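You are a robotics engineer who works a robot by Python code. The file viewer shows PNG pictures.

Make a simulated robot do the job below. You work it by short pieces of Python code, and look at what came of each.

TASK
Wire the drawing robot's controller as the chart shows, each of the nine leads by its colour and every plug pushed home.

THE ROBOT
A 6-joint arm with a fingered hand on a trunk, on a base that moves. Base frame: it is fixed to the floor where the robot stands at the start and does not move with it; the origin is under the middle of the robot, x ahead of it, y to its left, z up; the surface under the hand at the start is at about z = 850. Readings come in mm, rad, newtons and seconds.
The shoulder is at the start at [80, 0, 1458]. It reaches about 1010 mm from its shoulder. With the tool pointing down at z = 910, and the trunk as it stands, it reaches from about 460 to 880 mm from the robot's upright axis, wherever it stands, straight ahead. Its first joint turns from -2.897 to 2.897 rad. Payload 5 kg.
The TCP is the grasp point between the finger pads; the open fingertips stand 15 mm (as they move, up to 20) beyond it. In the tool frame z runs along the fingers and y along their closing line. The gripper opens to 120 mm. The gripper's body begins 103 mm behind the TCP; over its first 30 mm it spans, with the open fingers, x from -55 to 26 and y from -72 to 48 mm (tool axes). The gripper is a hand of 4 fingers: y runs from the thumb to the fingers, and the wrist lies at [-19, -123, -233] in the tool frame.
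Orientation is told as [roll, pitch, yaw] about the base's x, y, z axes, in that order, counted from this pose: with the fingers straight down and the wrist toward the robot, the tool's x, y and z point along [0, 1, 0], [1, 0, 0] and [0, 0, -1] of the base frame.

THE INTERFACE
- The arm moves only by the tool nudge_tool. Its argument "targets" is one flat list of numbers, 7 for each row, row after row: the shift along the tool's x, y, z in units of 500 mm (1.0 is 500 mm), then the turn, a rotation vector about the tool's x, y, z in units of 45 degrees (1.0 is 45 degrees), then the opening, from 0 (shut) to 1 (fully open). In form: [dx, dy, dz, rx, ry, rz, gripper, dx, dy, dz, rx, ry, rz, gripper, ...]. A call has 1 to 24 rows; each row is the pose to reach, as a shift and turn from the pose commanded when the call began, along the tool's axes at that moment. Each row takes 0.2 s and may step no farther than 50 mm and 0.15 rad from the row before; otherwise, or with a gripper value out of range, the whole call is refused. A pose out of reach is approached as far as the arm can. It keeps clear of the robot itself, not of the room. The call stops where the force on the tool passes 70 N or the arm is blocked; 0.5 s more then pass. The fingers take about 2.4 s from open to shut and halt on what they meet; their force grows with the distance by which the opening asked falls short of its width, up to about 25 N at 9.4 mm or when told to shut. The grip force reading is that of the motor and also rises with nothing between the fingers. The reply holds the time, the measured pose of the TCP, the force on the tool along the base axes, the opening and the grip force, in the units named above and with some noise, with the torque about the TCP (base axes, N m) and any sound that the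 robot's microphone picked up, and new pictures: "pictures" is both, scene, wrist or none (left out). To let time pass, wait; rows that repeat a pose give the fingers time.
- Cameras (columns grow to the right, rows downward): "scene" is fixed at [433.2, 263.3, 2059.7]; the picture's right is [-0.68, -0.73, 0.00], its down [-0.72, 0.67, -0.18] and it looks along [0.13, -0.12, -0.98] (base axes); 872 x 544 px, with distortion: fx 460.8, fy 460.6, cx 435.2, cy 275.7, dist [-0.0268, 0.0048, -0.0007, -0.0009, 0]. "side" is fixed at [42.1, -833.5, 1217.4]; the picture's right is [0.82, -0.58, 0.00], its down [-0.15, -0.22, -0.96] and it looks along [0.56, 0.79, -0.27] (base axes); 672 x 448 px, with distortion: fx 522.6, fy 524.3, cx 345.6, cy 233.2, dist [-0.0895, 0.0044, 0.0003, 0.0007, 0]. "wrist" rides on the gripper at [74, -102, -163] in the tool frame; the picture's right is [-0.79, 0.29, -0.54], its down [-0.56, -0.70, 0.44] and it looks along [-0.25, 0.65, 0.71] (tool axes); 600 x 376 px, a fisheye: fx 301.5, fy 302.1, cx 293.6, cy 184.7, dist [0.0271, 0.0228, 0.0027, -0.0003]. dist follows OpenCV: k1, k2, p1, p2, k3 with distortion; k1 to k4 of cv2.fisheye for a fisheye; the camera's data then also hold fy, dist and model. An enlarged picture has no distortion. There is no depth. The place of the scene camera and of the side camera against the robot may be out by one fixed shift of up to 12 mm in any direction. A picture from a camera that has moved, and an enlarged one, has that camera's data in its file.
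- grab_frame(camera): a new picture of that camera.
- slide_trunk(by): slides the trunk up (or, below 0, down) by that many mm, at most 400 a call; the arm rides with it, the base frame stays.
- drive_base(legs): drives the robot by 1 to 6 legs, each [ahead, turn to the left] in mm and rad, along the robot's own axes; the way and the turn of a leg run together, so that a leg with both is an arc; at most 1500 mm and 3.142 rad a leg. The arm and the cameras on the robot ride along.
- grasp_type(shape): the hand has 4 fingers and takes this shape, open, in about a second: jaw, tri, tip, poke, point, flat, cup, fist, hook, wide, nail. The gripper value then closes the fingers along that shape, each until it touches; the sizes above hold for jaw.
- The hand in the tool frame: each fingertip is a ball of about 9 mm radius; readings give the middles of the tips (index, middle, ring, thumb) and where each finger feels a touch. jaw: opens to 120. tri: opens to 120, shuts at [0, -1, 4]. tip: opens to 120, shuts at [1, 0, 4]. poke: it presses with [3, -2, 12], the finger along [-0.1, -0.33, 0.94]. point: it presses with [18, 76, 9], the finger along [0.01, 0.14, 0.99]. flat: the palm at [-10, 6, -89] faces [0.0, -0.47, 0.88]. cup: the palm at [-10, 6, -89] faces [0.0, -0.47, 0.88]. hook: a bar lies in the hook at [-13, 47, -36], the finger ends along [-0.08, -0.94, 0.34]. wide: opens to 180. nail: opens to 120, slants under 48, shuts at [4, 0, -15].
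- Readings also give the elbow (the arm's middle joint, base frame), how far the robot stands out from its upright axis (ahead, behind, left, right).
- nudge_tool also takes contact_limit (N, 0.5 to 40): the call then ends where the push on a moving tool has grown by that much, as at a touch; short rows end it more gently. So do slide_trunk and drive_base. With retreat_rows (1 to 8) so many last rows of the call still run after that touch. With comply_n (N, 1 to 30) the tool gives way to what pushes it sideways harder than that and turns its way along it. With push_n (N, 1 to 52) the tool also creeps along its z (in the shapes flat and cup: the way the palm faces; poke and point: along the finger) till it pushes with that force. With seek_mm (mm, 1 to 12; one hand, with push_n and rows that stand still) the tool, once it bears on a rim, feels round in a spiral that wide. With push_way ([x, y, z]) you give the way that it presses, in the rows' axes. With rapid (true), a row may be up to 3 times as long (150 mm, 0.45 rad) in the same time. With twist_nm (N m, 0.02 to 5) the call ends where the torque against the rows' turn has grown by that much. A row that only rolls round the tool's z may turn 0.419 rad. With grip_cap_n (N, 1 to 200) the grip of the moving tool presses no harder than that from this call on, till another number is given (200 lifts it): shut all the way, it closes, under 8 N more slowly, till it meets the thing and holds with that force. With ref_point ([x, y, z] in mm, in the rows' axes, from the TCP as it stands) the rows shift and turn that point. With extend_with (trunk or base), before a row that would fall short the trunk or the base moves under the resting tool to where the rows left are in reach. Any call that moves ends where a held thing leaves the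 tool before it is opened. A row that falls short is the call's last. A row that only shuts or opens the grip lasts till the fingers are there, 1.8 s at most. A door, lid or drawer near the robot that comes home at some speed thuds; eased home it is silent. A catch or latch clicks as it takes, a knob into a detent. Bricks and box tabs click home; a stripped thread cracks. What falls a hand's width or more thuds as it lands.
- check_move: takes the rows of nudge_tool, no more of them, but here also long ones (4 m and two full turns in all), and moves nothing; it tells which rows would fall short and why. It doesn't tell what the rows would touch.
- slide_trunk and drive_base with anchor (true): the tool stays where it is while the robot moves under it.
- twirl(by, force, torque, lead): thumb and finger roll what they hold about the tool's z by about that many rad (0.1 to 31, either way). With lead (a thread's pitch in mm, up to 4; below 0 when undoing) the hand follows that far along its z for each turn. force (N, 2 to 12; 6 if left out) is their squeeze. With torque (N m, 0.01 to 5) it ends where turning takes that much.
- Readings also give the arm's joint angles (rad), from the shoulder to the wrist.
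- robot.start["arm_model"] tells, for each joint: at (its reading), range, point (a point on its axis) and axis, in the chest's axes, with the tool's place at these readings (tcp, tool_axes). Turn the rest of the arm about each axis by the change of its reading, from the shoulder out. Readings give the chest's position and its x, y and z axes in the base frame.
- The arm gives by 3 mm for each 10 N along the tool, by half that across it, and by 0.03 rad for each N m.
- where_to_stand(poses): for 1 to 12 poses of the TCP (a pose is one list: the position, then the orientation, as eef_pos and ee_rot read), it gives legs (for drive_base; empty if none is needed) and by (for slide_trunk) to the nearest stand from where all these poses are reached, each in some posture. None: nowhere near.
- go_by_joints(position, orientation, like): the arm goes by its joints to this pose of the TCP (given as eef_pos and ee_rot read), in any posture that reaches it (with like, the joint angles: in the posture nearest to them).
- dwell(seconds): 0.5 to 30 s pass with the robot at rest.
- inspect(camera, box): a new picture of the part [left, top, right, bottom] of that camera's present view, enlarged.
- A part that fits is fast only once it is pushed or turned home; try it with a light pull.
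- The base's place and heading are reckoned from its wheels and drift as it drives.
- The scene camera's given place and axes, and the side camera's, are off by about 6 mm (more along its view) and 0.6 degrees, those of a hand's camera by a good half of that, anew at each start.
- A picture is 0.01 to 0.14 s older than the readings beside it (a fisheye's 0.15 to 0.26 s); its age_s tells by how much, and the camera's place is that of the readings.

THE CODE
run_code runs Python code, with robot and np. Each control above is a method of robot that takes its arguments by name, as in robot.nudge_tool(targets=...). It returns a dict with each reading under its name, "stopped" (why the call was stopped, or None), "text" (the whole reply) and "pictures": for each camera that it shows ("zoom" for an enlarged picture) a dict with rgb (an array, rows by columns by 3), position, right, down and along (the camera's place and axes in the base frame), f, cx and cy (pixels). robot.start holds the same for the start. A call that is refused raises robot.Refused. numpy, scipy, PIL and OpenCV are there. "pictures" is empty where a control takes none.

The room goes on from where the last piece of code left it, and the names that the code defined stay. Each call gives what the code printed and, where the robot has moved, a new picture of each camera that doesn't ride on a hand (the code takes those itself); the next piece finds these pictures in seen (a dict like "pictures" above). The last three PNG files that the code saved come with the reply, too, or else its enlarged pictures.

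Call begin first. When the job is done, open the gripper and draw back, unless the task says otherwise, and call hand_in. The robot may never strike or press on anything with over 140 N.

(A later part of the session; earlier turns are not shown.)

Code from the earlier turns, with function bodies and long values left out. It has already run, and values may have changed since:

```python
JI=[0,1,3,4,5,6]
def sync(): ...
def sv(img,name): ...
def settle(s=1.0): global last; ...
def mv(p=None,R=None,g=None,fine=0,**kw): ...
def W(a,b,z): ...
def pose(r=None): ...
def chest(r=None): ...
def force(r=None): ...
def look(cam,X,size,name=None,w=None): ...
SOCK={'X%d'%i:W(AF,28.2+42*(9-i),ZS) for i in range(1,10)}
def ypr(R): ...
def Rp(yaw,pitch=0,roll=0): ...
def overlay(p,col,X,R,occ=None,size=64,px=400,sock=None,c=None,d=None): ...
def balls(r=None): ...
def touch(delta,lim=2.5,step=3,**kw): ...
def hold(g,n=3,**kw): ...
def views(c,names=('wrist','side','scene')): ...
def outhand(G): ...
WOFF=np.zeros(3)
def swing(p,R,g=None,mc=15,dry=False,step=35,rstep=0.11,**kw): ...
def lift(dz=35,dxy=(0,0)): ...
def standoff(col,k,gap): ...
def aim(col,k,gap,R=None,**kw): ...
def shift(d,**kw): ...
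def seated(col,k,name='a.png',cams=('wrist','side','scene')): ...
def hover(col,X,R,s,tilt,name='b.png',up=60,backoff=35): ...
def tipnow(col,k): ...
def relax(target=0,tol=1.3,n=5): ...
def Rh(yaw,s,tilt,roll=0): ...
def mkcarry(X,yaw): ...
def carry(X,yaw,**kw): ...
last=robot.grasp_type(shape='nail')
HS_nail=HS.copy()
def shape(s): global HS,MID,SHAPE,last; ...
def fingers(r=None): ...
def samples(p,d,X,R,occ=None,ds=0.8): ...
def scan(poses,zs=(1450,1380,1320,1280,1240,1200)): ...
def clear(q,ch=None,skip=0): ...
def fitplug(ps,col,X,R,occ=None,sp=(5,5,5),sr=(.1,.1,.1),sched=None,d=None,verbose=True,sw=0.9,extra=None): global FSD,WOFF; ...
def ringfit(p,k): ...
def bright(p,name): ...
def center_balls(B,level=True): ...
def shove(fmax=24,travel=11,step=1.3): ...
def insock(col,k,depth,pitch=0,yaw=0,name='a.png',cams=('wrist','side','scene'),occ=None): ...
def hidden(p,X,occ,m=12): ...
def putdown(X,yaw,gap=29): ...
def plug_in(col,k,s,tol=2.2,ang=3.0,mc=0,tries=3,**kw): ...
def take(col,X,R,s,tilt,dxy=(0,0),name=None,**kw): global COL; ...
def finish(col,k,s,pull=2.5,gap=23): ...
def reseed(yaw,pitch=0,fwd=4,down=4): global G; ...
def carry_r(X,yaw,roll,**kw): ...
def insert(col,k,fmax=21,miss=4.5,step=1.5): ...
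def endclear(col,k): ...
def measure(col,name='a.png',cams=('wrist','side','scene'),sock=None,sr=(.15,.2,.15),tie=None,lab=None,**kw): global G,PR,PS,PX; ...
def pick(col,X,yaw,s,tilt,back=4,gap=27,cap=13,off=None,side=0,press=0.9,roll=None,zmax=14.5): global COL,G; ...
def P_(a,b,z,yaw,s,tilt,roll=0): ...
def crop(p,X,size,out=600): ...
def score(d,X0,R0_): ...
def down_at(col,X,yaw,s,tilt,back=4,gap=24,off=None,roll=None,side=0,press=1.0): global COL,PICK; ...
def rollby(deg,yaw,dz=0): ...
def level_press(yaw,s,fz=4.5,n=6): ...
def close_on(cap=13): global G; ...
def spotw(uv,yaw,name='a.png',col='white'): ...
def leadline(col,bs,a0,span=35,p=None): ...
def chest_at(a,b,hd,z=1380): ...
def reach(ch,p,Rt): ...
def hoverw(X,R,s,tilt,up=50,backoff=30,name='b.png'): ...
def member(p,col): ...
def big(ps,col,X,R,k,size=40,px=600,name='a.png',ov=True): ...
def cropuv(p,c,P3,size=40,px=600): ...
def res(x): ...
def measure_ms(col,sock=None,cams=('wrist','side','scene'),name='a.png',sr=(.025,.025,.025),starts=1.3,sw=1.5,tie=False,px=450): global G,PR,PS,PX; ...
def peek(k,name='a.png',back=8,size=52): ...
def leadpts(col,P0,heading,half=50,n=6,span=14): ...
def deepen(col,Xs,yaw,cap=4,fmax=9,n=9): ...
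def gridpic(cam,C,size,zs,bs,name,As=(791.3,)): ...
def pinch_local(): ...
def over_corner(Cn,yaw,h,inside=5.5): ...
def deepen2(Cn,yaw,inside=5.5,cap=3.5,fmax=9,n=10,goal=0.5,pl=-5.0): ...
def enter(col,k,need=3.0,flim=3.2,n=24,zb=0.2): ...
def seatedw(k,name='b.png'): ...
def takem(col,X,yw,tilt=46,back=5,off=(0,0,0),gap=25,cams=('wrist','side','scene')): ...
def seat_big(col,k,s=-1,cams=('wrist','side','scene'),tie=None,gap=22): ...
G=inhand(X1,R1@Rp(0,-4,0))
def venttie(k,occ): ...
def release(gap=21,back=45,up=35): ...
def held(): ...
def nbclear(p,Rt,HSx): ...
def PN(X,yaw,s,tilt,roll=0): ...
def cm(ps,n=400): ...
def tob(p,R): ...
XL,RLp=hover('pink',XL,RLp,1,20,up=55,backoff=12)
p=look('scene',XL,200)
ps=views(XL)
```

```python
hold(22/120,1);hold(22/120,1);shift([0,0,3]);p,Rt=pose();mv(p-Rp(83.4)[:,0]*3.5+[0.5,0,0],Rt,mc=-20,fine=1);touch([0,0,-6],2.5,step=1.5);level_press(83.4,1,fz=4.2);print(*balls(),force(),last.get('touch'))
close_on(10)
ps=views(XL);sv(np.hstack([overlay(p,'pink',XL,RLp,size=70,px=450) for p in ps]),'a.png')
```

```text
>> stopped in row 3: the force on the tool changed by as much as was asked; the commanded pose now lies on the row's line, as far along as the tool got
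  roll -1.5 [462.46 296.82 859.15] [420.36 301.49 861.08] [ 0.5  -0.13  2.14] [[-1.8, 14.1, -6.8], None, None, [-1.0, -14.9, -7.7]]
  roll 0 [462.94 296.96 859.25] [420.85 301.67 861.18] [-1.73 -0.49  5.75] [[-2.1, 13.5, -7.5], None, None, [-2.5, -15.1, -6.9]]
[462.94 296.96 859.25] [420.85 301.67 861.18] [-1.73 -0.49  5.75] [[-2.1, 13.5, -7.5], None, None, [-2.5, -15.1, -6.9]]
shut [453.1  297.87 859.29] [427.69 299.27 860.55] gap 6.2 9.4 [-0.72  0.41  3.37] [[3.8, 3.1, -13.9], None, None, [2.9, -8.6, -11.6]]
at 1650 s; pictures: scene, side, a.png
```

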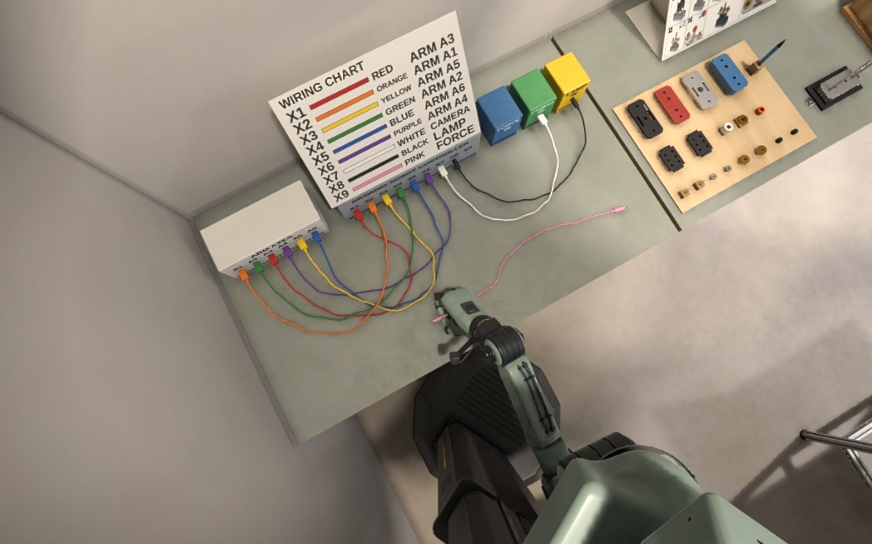

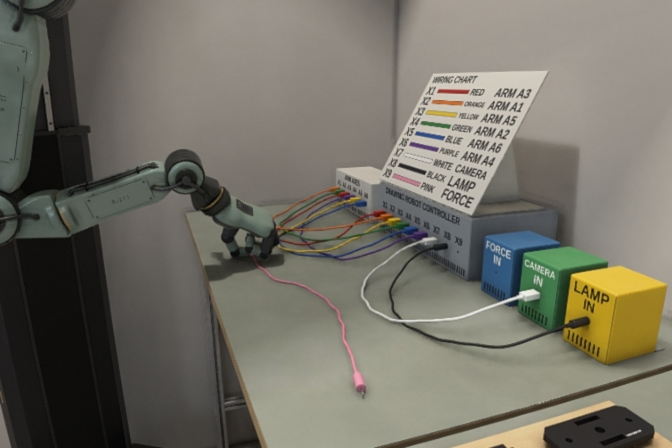

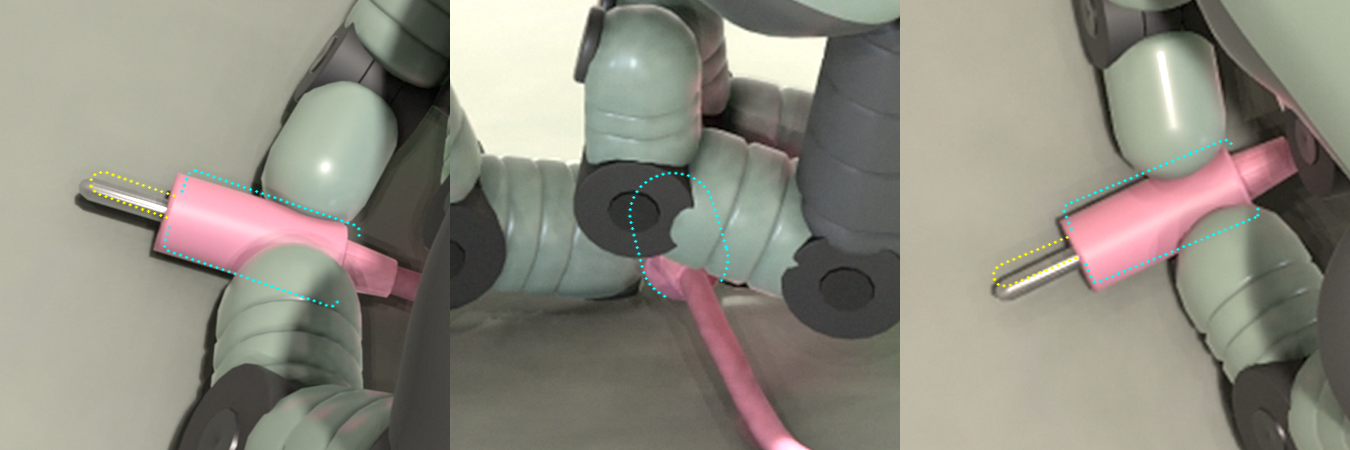

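```python
lift(35,(8,0));print(last.get('touch'),*balls())
hold(0.0,4,grip_cap_n=17);hold(0.0,4,grip_cap_n=24);print(last.get('touch'),*balls(),last['gripper_force'])
reseed(85,0,fwd=5,down=3);measure('pink')
```

```text
t=1652 p [452.06 300.28 878.1 ] F [ 0.17 -0.08  0.04] gap 5.3 gf 4.2 q [-1.01 -0.34  2.31  0.23 -1.28  0.22] 
[[3.9, 2.6, -12.5], None, None, [3.1, -8.1, -12.7]] [462.46 298.07 893.79] [436.57 300.23 894.97]
[[4.6, 3.3, -11.6], None, None, [5.8, -7.7, -11.1]] [461.56 299.35 893.35] [437.35 301.24 894.53] 10.7
fit pink [450.28 306.29 889.55] ypr [83.67 -1.21 -0.01] n [99, 12, 79] mad 0.10 sd [0.11 0.16 0.46] [0.1 0.8 0.4] woff [-0.35  2.09 -1.2 ] pinch -0.2
  moved in hand [ 1.04 -0.3  -1.39] [-0.    1.21 -1.33]  pinch at [-6.13  0.16  4.26]
at 1654 s; pictures: scene, side, a.png
```

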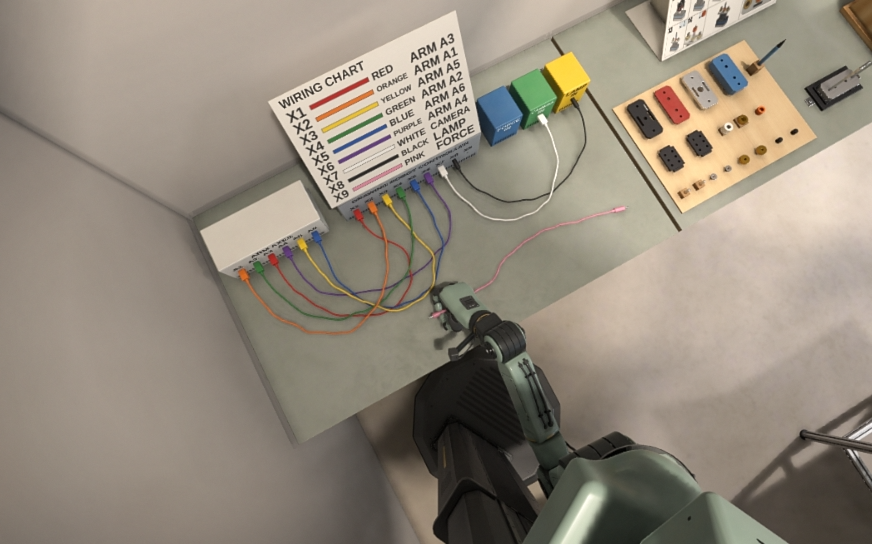

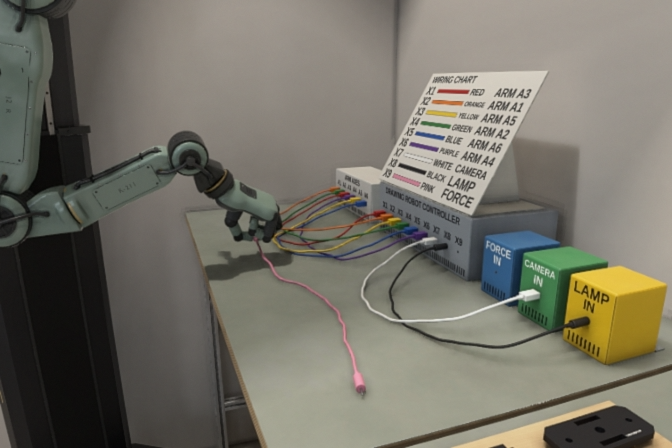

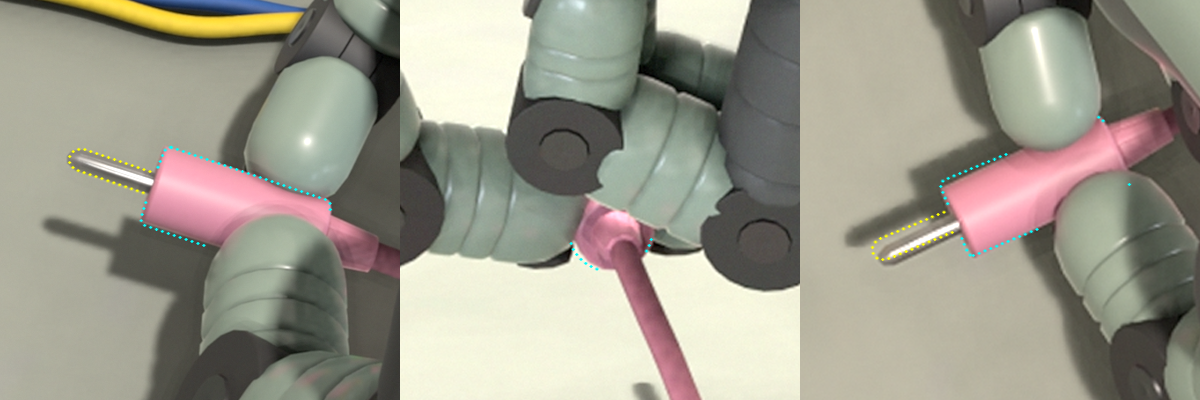

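```python
carry(W(490,295,935),78,mc=5);carry(W(570,235,950),55);print(last.get('touch'));carry(W(640,150,950),30);print(last.get('touch'))
```

```text
t=1656 p [492.15 291.86 924.9 ] F [ 0.61  1.61 -0.2 ] gap 3.1 gf 11.0 q [-1.02 -0.21  2.34  0.17 -1.42  0.36] 
 t=1658 p [567.4  227.58 936.7 ] F [-1.09 -0.18 -0.4 ] gap 3.2 gf 10.9 q [-1.02 -0.04  2.23 -0.1  -1.46  0.7 ] 
[[4.8, 3.4, -12.5], None, None, [5.1, -8.1, -12.1]]
 t=1660 p [634.67 146.19 938.8 ] F [-0.78  0.21 -0.5 ] gap 2.8 gf 10.6 q [-1.01  0.15  2.   -0.38 -1.51  1.05] 
[[4.4, 4.3, -12.5], None, None, [4.8, -8.2, -11.2]]
at 1661 s; pictures: scene, side
```

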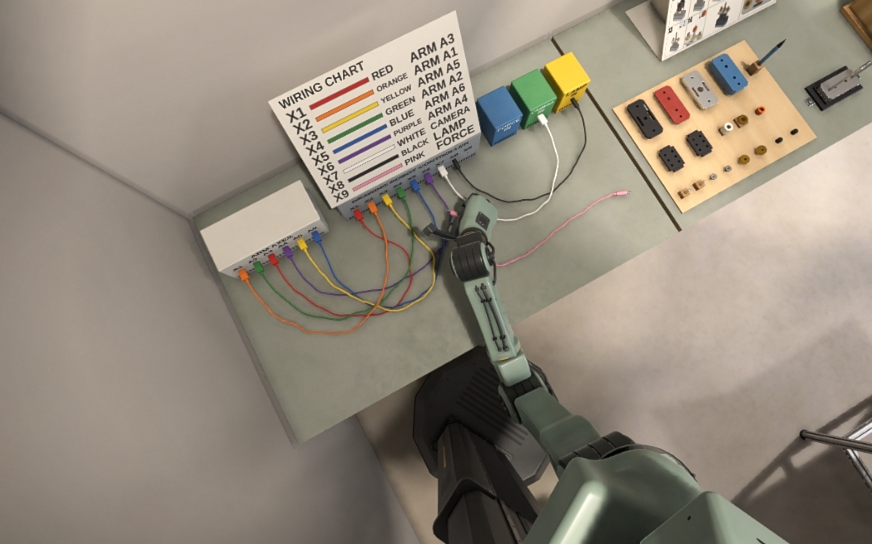

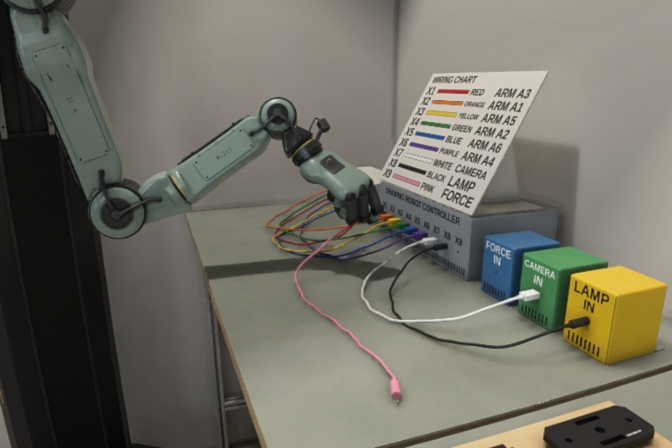

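```python
carry(W(690,75,945),8);carry(W(715,22,930),0);settle(.6);print(last.get('touch'));measure('pink',sock='X9',sr=(.15,.2,.01))
```

```text
t=1665 p [687.15  69.46 933.5 ] F [-0.44  0.09 -0.6 ] gap 2.8 gf 10.5 q [-0.96  0.34  1.72 -0.55 -1.55  1.35] 
 t=1666 p [707.38  20.4  917.9 ] F [-0.46  0.19  0.1 ] gap 2.8 gf 10.3 q [-0.91  0.43  1.52 -0.6  -1.51  1.48] 
[[5.1, 2.9, -11.5], None, None, [4.4, -8.4, -12.3]]
fit pink [716.28  22.3  932.05] ypr [-0.55 11.53 -0.21] n [82, 13, 52] mad 0.10 sd [0.24 0.17 0.28] [0.1 0.6 0.4] woff [-1.74  0.97 -0.65] pinch 0.6
  moved in hand [ 3.25 -0.74  2.66] [  0.   -11.37  -0.55]  pinch at [-8.51  1.19  3.12]
  TIP-SOCKET [-47.58  -6.16  36.75] ypr [-0.55 11.53 -0.21]
at 1666 s; pictures: scene, side, a.png
```

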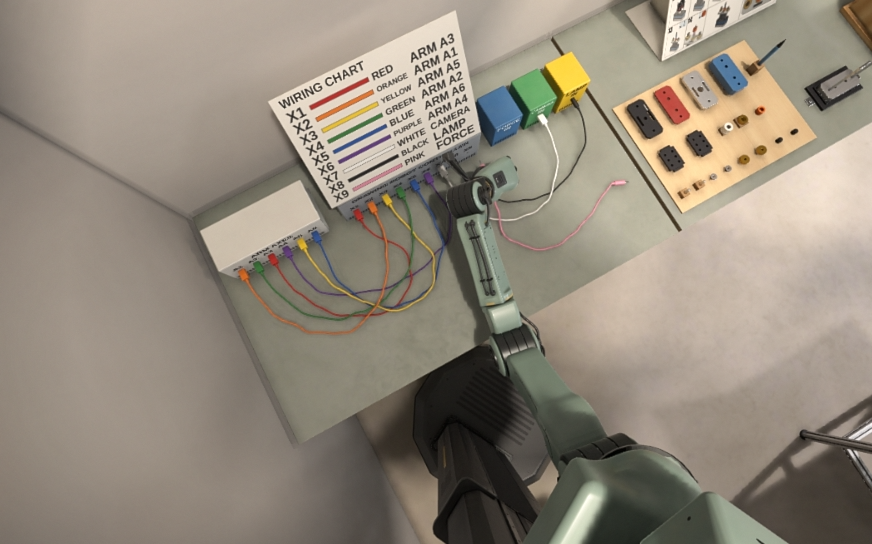

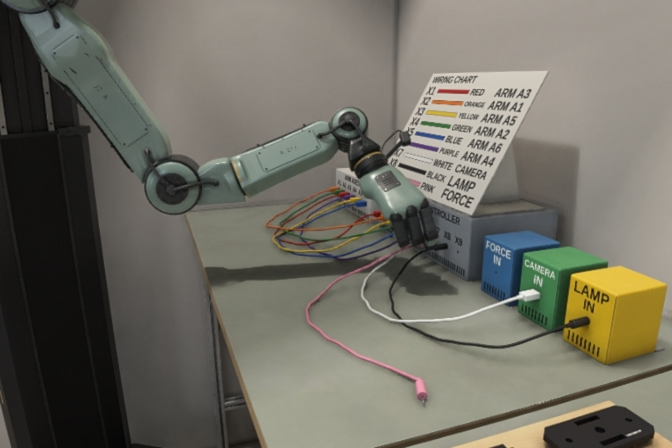

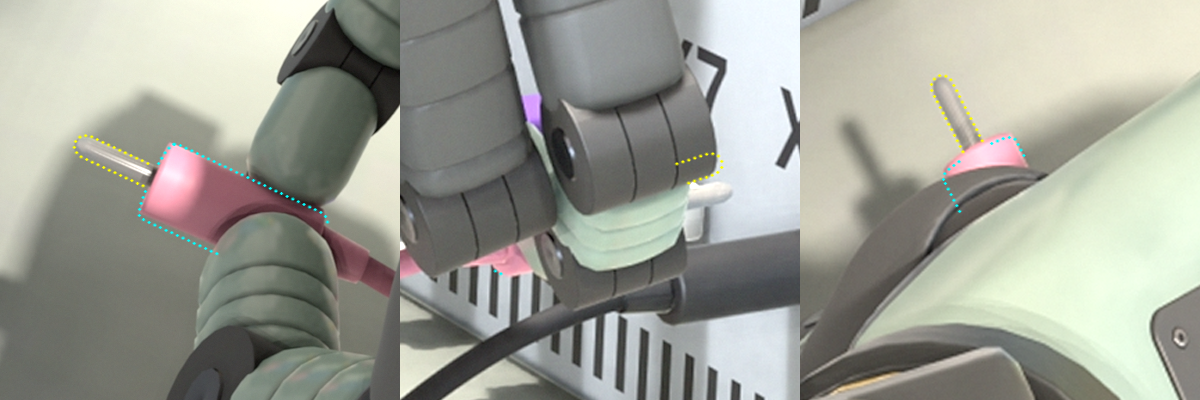

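```python
reseed(0,2,fwd=6.5,down=4.2);carry_r(W(712,5,912),0,-20,mc=8);settle(.7)
measure('pink',sock='X9',sr=(.01,.2,.15));print(ypr(outhand(G)[1]))
```

```text
t=1668 p [706.35  -1.9  903.7 ] F [-1.26 -0.33  0.1 ] gap 2.6 gf 10.8 q [-0.99  0.4   1.37 -0.98 -1.36  1.6 ] 
fit pink [716.16   4.3  912.67] ypr [ -1.95   3.59 -19.73] n [97, 68, 49] mad 0.08 sd [0.15 0.14 0.08] [0.1 0.3 0.3] woff [-1.46 -0.27  0.31] pinch 0.5
  moved in hand [ 3.17 -0.05 -1.28] [-0.   -3.   -3.08]  pinch at [-9.21 -0.45  5.97]
  TIP-SOCKET [-47.22 -24.86  13.53] ypr [ -1.95   3.59 -19.73]
[ -1.95   3.59 -19.73]
at 1669 s; pictures: scene, side, a.png
```

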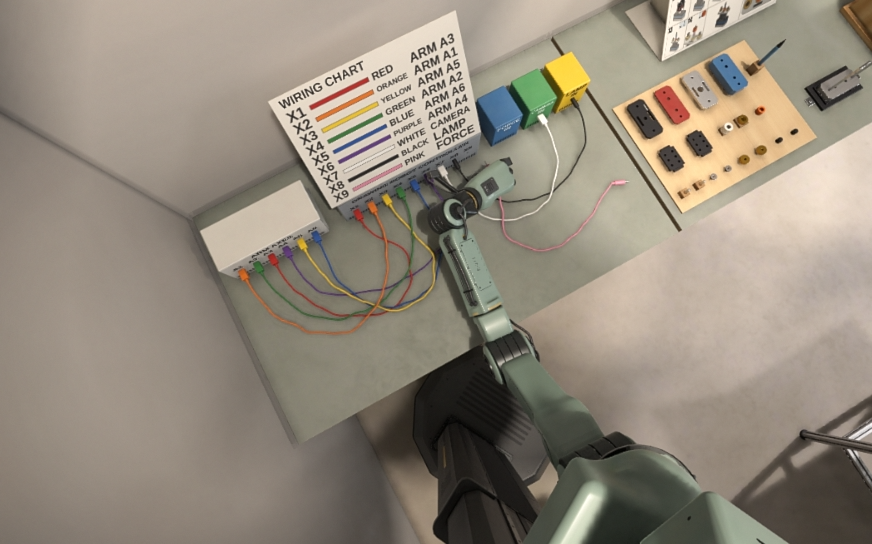

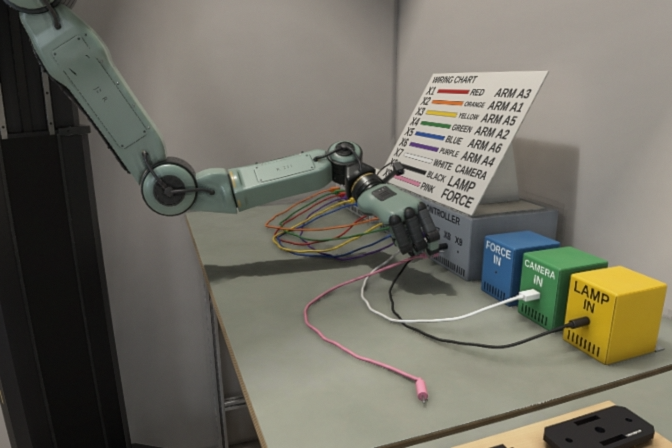

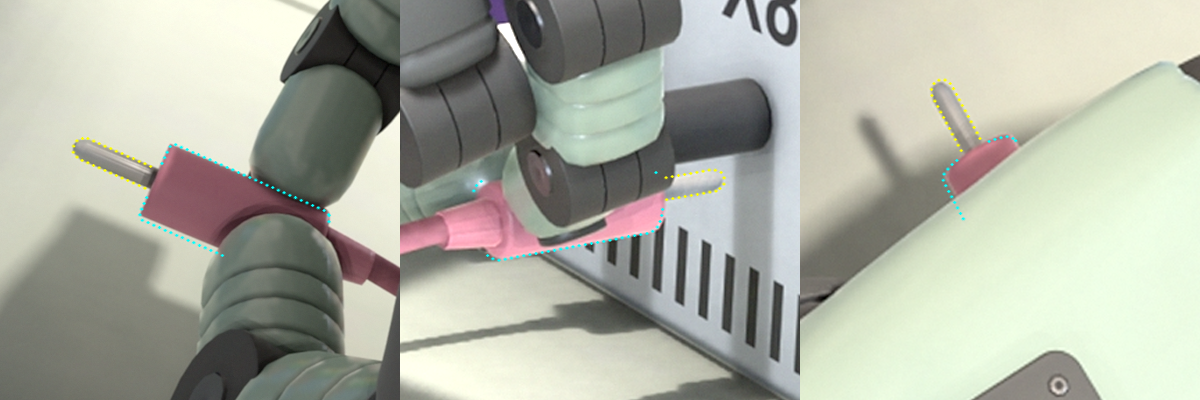

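```python
carry_r(W(722,8,906),0,-20,mc=4);settle(.7)
measure('pink',sock='X9',sr=(.01,.05,.05),name='b.png')
carry_r(W(722,15,910),0,0,mc=4);carry_r(W(742,28.2,903),0,16,mc=4);aim('pink','X9',11);settle(.7);print(force(),last.get('touch'))
peek('X9',back=14,size=80)
```

```text
t=1670 p [713.61   1.57 898.  ] F [0.21 0.37 0.5 ] gap 2.5 gf 10.6 q [-1.    0.42  1.33 -0.97 -1.36  1.55] 
fit pink [722.94   8.15 907.41] ypr [  0.02  -0.21 -20.09] n [94, 61, 30] mad 0.08 sd [0.17 0.16 0.09] [0.1 0.3 0.3] woff [-0.94  0.2  -0.83] pinch 0.5
  moved in hand [-0.92 -0.52  1.05] [-0.    0.33  0.3 ]  pinch at [-9.15  0.47  4.82]
  TIP-SOCKET [-40.36 -20.04   6.4 ] ypr [  0.02  -0.21 -20.09]
 t=1673 p [711.74  10.59 897.7 ] F [ 0.44 -0.5   0.  ] gap 2.5 gf 11.1 q [-0.89  0.46  1.44 -0.59 -1.48  1.42] 
 t=1674 p [732.2   29.04 891.  ] F [ 0.05  0.22 -0.6 ] gap 2.5 gf 10.7 q [-0.82  0.56  1.33 -0.3  -1.56  1.4 ] 
[ 0.21  0.22 -0.36] [[3.9, 3.3, -9.9], None, None, [4.5, -9.1, -10.4]]
at 1676 s; pictures: scene, side, b.png, a.png
```

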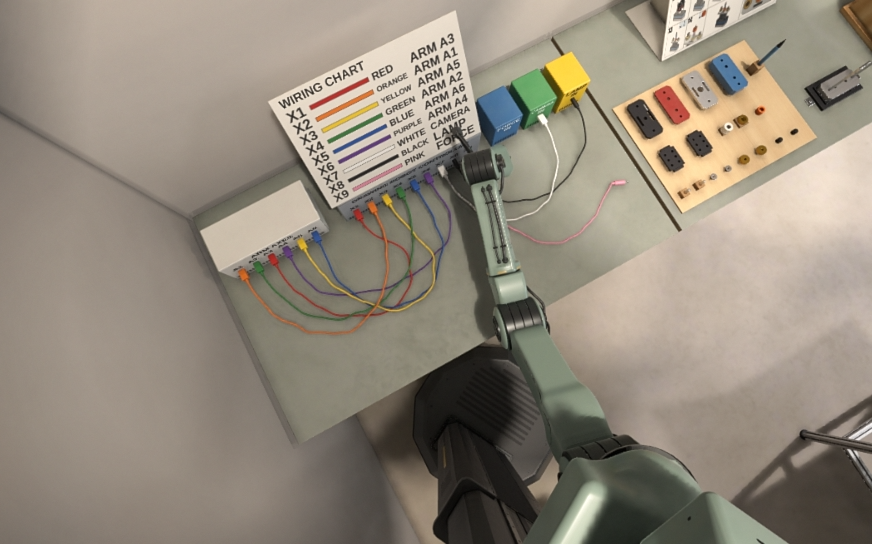

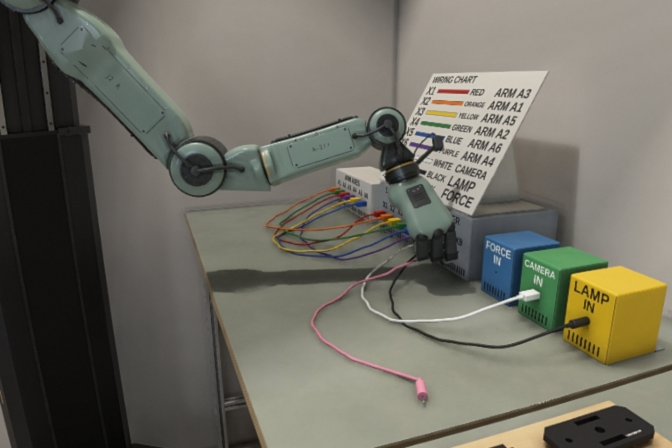

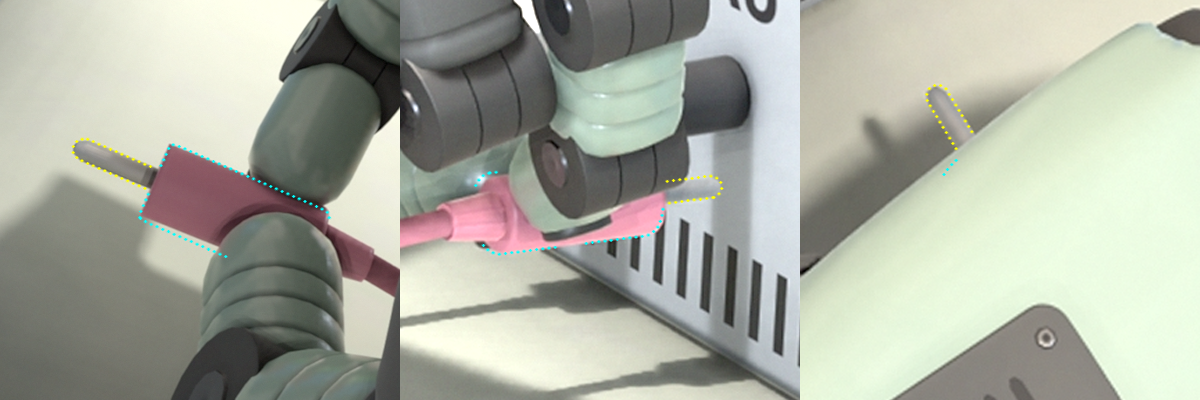

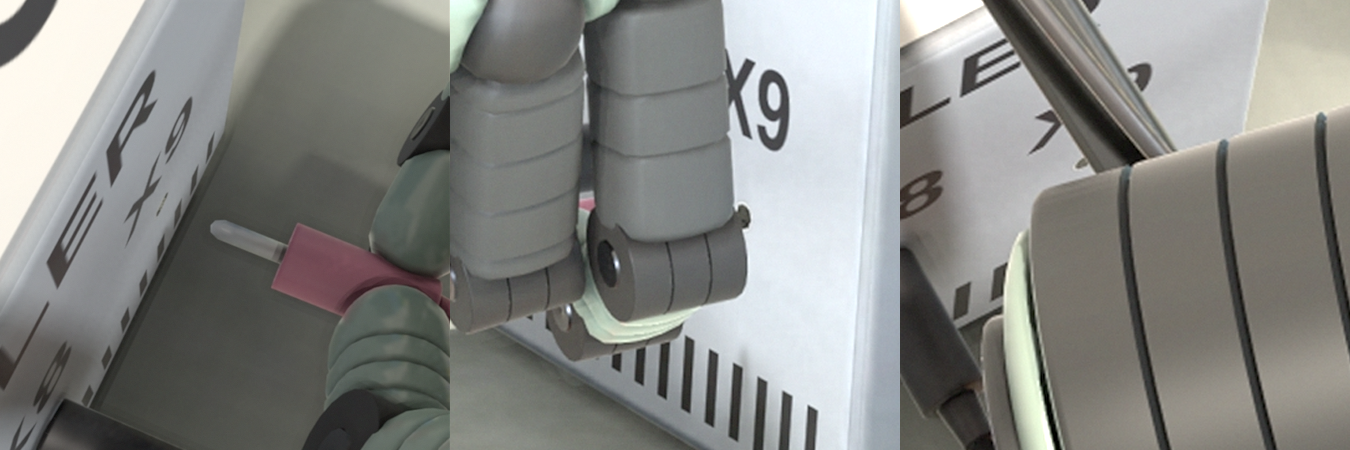

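```python
carry_r(standoff('pink','X9',8),0,1,mc=0);settle(.7);print(force(),last.get('touch'))
ps=views(SOCK['X9']-[12,0,0]);X1,R1=outhand(G);occ=fingers()
sv(np.vstack([np.hstack([overlay(p,'pink',None,R1,None,size=52,px=450,c=SOCK['X9']-[12,0,0]) for p in ps]),np.hstack([overlay(p,'pink',X1,R1,None,size=52,px=450,c=SOCK['X9']-[12,0,0],sock='X9') for p in ps])]),'a.png');print(tipnow('pink','X9'))
```

```text
t=1677 p [744.9   25.99 890.4 ] F [-0.7  -0.08 -0.3 ] gap 2.5 gf 11.4 q [-0.92  0.53  1.29 -0.58 -1.44  1.47] 
[ 0.13  0.   -0.13] [[4.2, 2.8, -10.0], None, None, [4.2, -8.0, -11.0]]
[-9.33  0.45  0.22]
at 1678 s; pictures: scene, side, a.png
```

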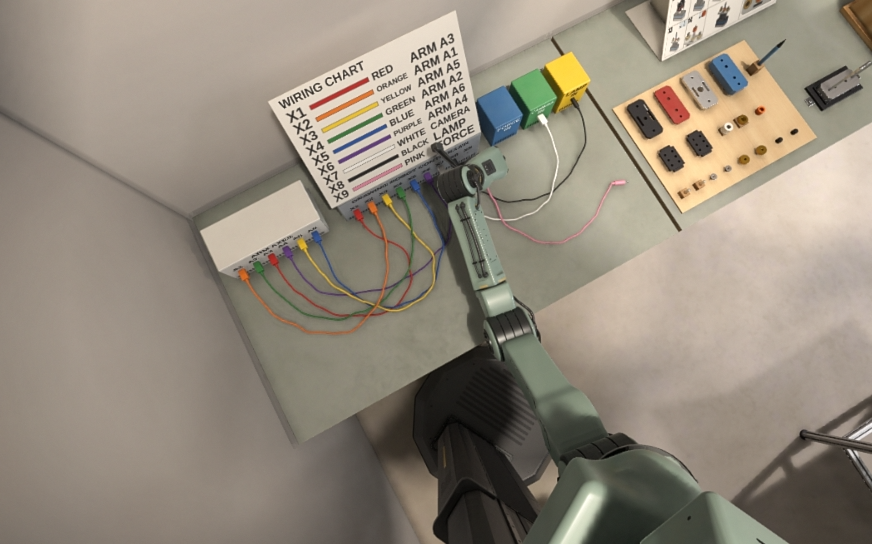

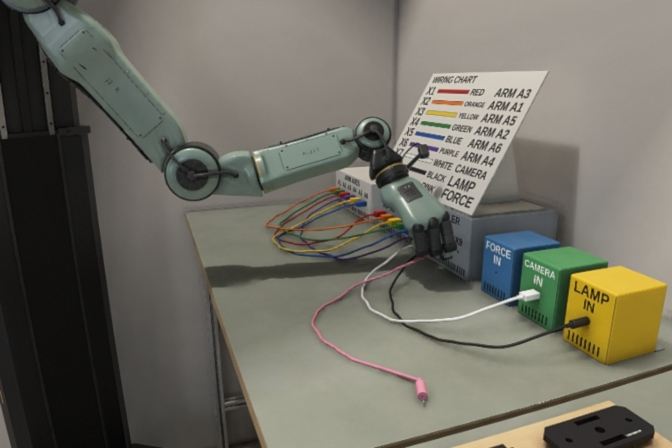

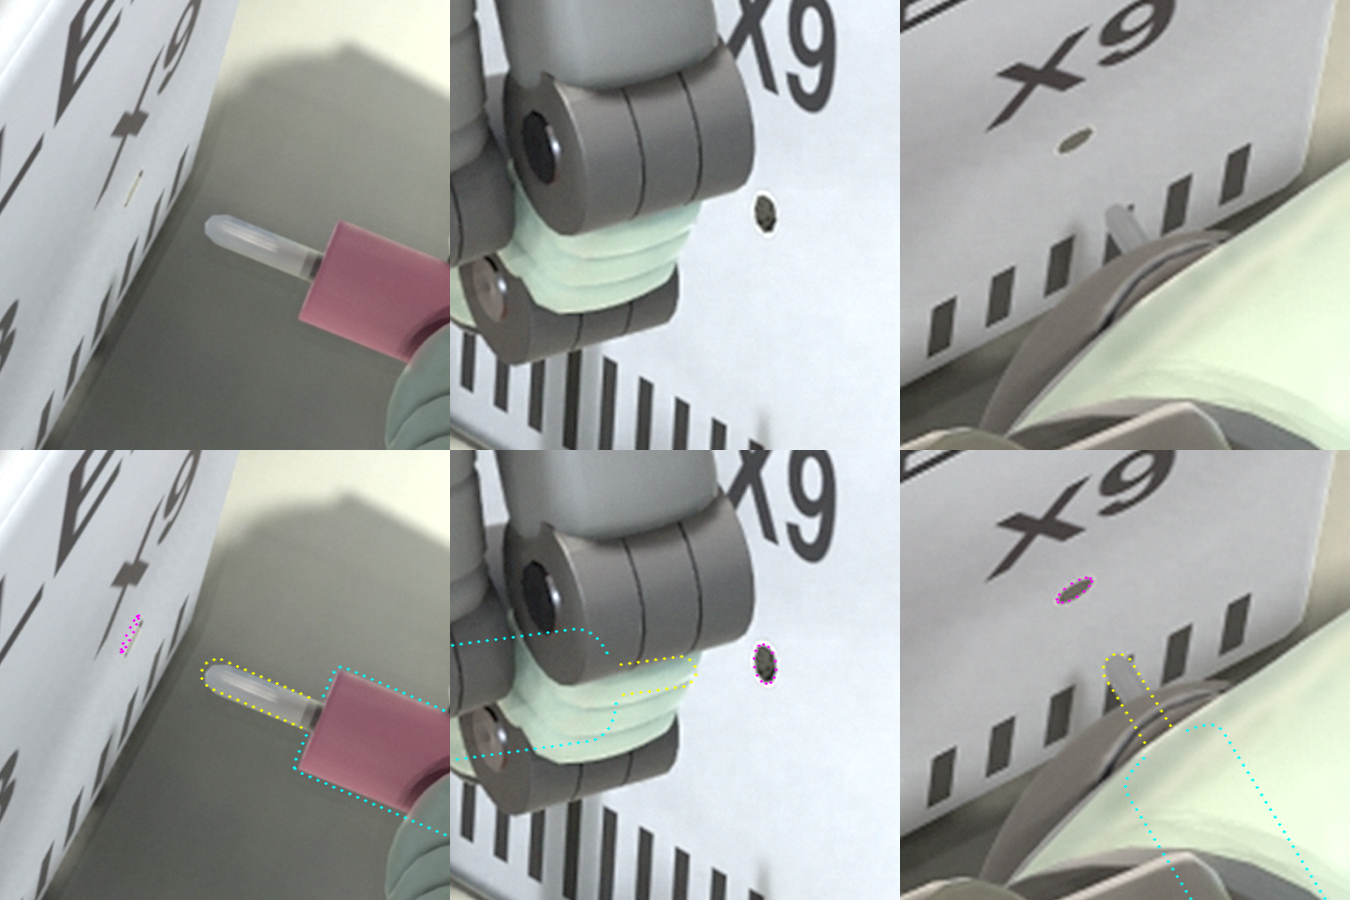

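```python
carry_r(standoff('pink','X9',5),0,14,mc=0);aim('pink','X9',3,mc=-3,step=4);ok=enter('pink','X9',need=4,flim=2.2,zb=0.1);print(ok,force(),last.get('touch'))
ps=views(SOCK['X9']-[8,0,0]);X1,R1=outhand(G)
sv(np.vstack([np.hstack([overlay(p,'pink',None,R1,None,size=52,px=450,c=SOCK['X9']-[8,0,0]) for p in ps]),np.hstack([overlay(p,'pink',X1,R1,None,size=52,px=450,c=SOCK['X9']-[8,0,0],sock='X9') for p in ps])]),'a.png')
```

```text
t=1680 p [747.23  25.78 889.7 ] F [-0.3 -0.8  0.1] gap 2.5 gf 11.2 q [-0.84  0.58  1.26 -0.34 -1.51  1.43] 
-2.8(-0.6,-0.8)F-0.3,-0,0 -0.1(0.1,1.9)F0.5,0,-0 -0.0(1.3,0.2)F-0.4,-1,-0 -0.5(-0.0,0.3)F-0.1,-0,-0 0.5(-0.7,0.3)F-0.0,-0,-0 2.5(-0.9,-0.5)F-0.8,0,-0 2.8(-0.3,-0.6)F-1.5,-1,-1 4.8(-0.9,-0.0)F-1.8,-1,-1
entered [ 4.77 -0.9  -0.03] [-1.77 -1.49 -0.95]
True [-1.77 -1.49 -0.95] [[3.9, 2.9, -8.9], None, None, [4.2, -8.6, -9.3]]
at 1686 s; pictures: scene, side, a.png
```

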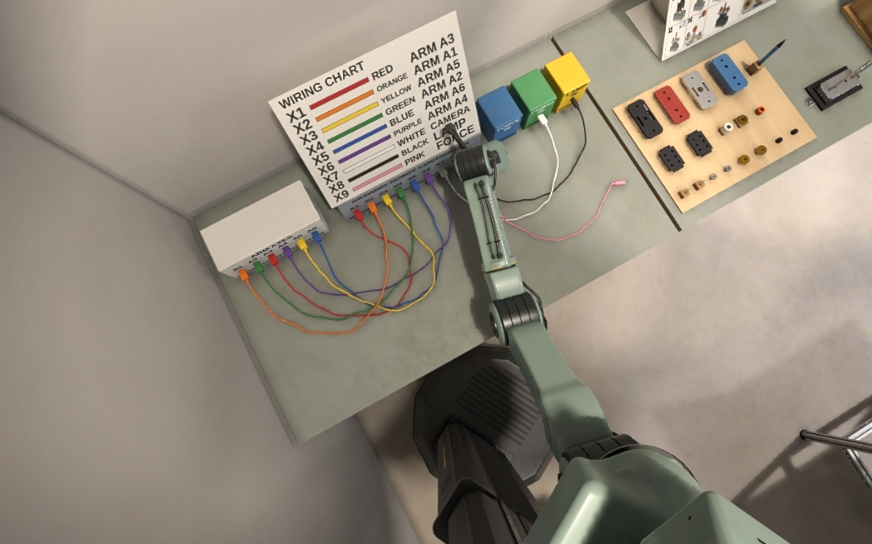

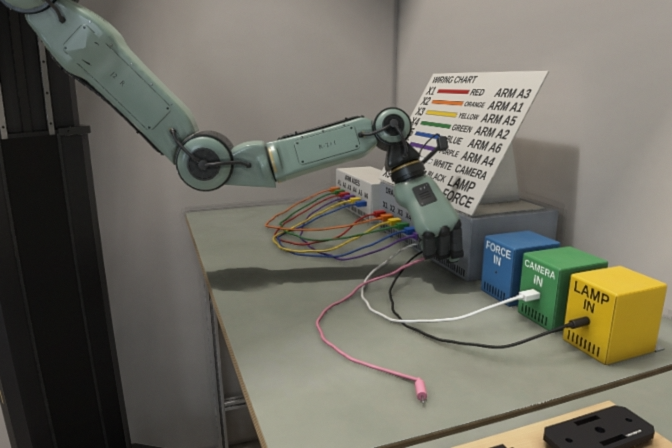

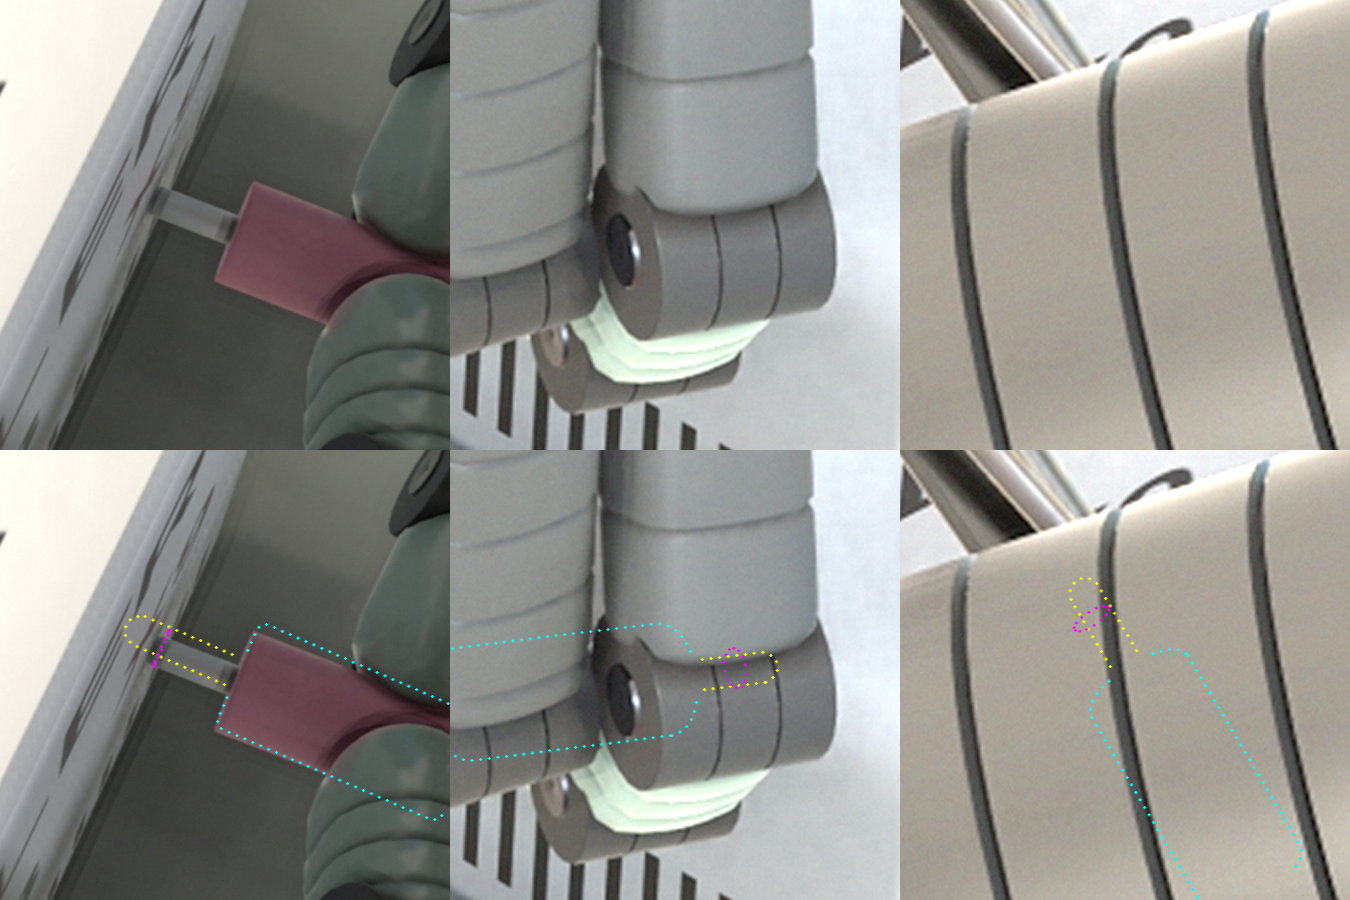

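```python
def shove2(col,k,fmax=15,depth=16,step=1.3,n=16):
    sync();snap=False
    for i in range(n):
        f=force();lat=np.r_[0,np.clip(0.12*f[1:],-.4,.4)*(np.abs(f[1:])>1)]
        shift(lat+[step,0,0]);f=force();e=tipnow(col,k);t=last.get('touch')
        print('%.1f(%.1f,%.1f) F%.1f,%.1f,%.1f'%(*e,*f),t,'%.1f'%np.linalg.norm(np.subtract(*balls())))
        if 'heard' in last['text']: snap=True;break
        if last['stopped'] or -f[0]>fmax or np.abs(f[1:]).max()>6 or e[0]>depth or not t or t[0] is None or t[3] is None: break
    return snap
snap=shove2('pink','X9');peek('X9')
```

```text
4.7(-0.8,-0.9) F-2.2,-0.3,-0.3 [[10.5, 3.5, -7.1], None, None, [5.3, -7.7, -9.6]] 23.1
7.1(0.5,0.7) F-3.3,0.4,-0.3 [[2.8, 3.2, -7.8], None, None, [3.0, -7.3, -9.7]] 23.0
7.6(0.2,0.7) F-4.3,0.9,0.2 [[2.7, 2.4, -7.9], None, None, [3.0, -8.0, -8.0]] 23.0
9.6(0.9,0.3) F-2.7,0.3,0.1 [[3.8, 3.4, -8.4], None, None, [2.8, -7.8, -8.9]] 23.0
9.6(1.2,0.6) F-5.4,0.2,-0.5 [[3.7, 3.5, -8.5], None, None, [3.7, -9.2, -9.1]] 23.0
10.1(1.1,0.3) F-6.5,0.2,0.5 [[2.3, 2.9, -7.7], None, None, [2.4, -8.5, -7.7]] 23.0
10.2(1.0,0.4) F-6.9,0.6,0.0 [[2.7, 2.8, -8.1], None, None, [3.0, -8.4, -8.0]] 23.0
10.9(0.7,-0.4) F-8.7,0.6,0.6 [[2.8, 2.9, -8.1], None, None, [2.5, -7.7, -8.7]] 23.0
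12.4(-0.4,0.1) F-10.2,0.0,0.2 [[3.8, 2.4, -9.5], None, None, [3.0, -7.7, -8.8]] 23.0
12.8(-0.1,0.3) F-11.6,-0.2,-0.2 [[3.9, 3.0, -8.6], None, None, [3.3, -8.2, -9.4]] 23.0
  >> heard: snap
15.9(0.4,0.3) F-9.3,-0.3,0.4 [[3.8, 3.7, -9.4], None, None, [3.4, -7.7, -8.7]] 23.0
at 1695 s; pictures: scene, side, a.png
```

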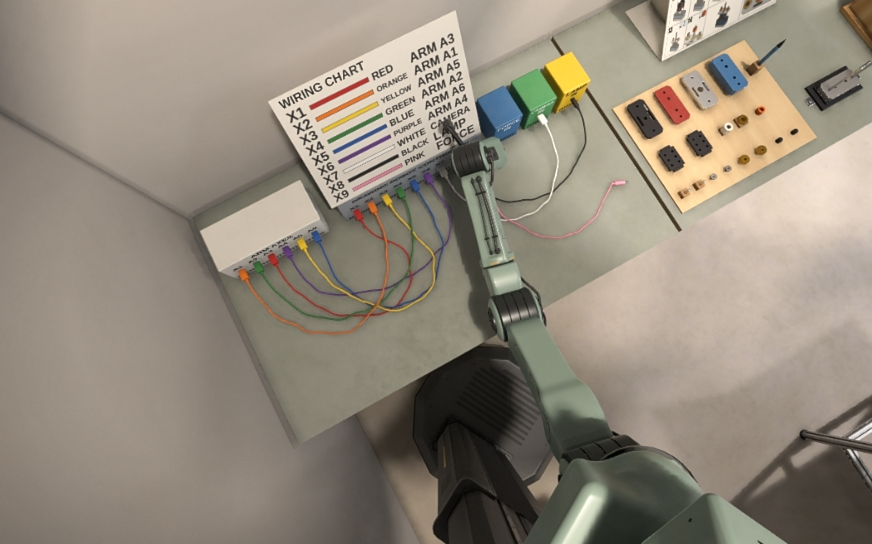

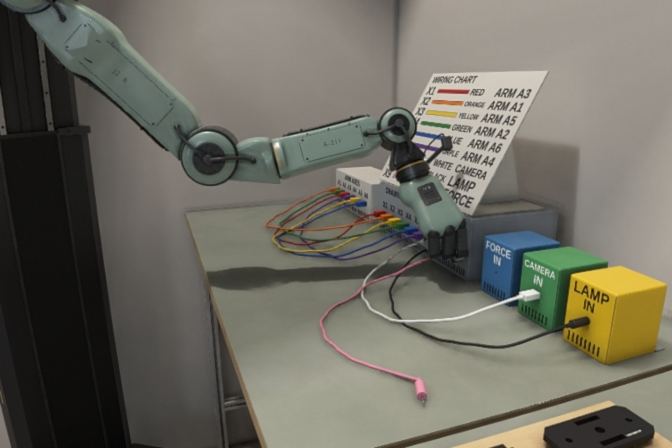

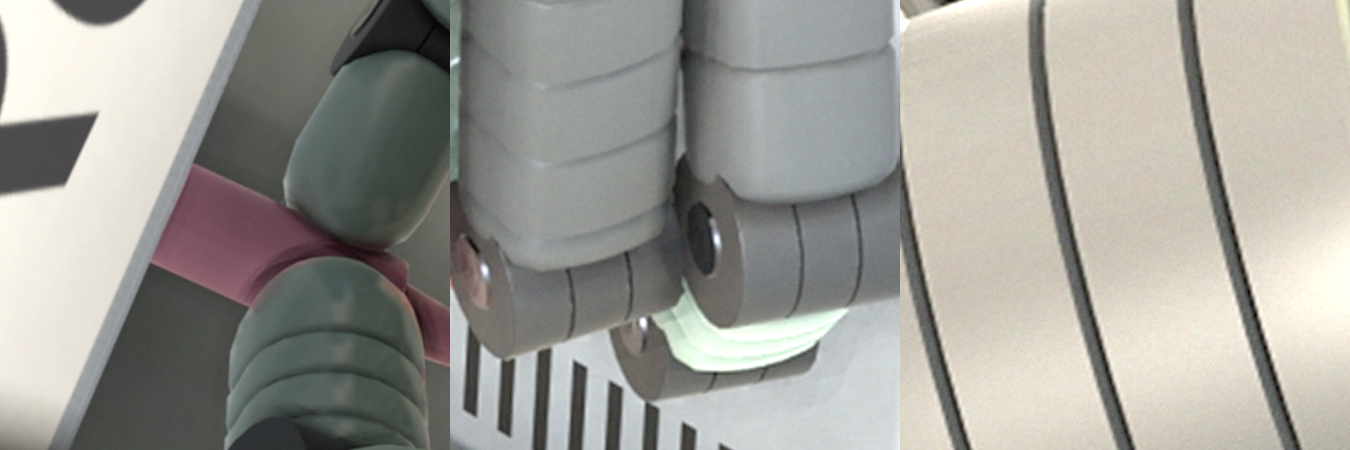

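```python
shift([1.0,0,0]);print(force());relax();relax(2.5,1.0);relax(0,1.5);release(18)
p,Rt=pose();swing(p+[-55,0,40],Rh(20,1,36),mc=0);settle(.5);seated('pink','X9','b.png');seated('black','X8','a.png')
```

```text
[-9.27 -0.07 -0.27]
   relax 0 [769.45  28.97 891.5 ] [-0.78 -0.92  0.34]
   relax 2.5 [768.67  29.59 889.6 ] [ 3.4  -0.57 -0.52]
   relax 0 [769.14  27.44 890.9 ] [-0.17  0.24  0.72]
 t=1707 p [769.11  27.54 890.9 ] F [ 0.04 -0.05  0.25] gap 19.1 gf 0.1 q [-0.85  0.64  1.17 -0.35 -1.47  1.45] 
None
swing 5 ((62.7, 'chart', 3), 1, 0) to q [-0.73  0.18  1.93 -0.16 -1.26  1.06]
fit pink [777.28  28.42 900.52] ypr [-0.95 -0.28 -0.  ] n [82, 81, 93] mad 0.26 sd [0.13 0.08 0.09] [0.1 0.5 0.3] woff [ 0.06 -0.1  -1.57] 
  SEAT pink X9 [-0.02  0.22 -0.38]
fit black [777.57  70.28 900.23] ypr [-0.05  1.69  0.  ] n [77, 79, 91] mad 0.12 sd [0.12 0.07 0.07] [0.1 0.5 0.2] woff [-0.31  0.38 -0.97] 
  SEAT black X8 [ 0.27  0.08 -0.67]
at 1711 s; pictures: scene, side, b.png, a.png
```

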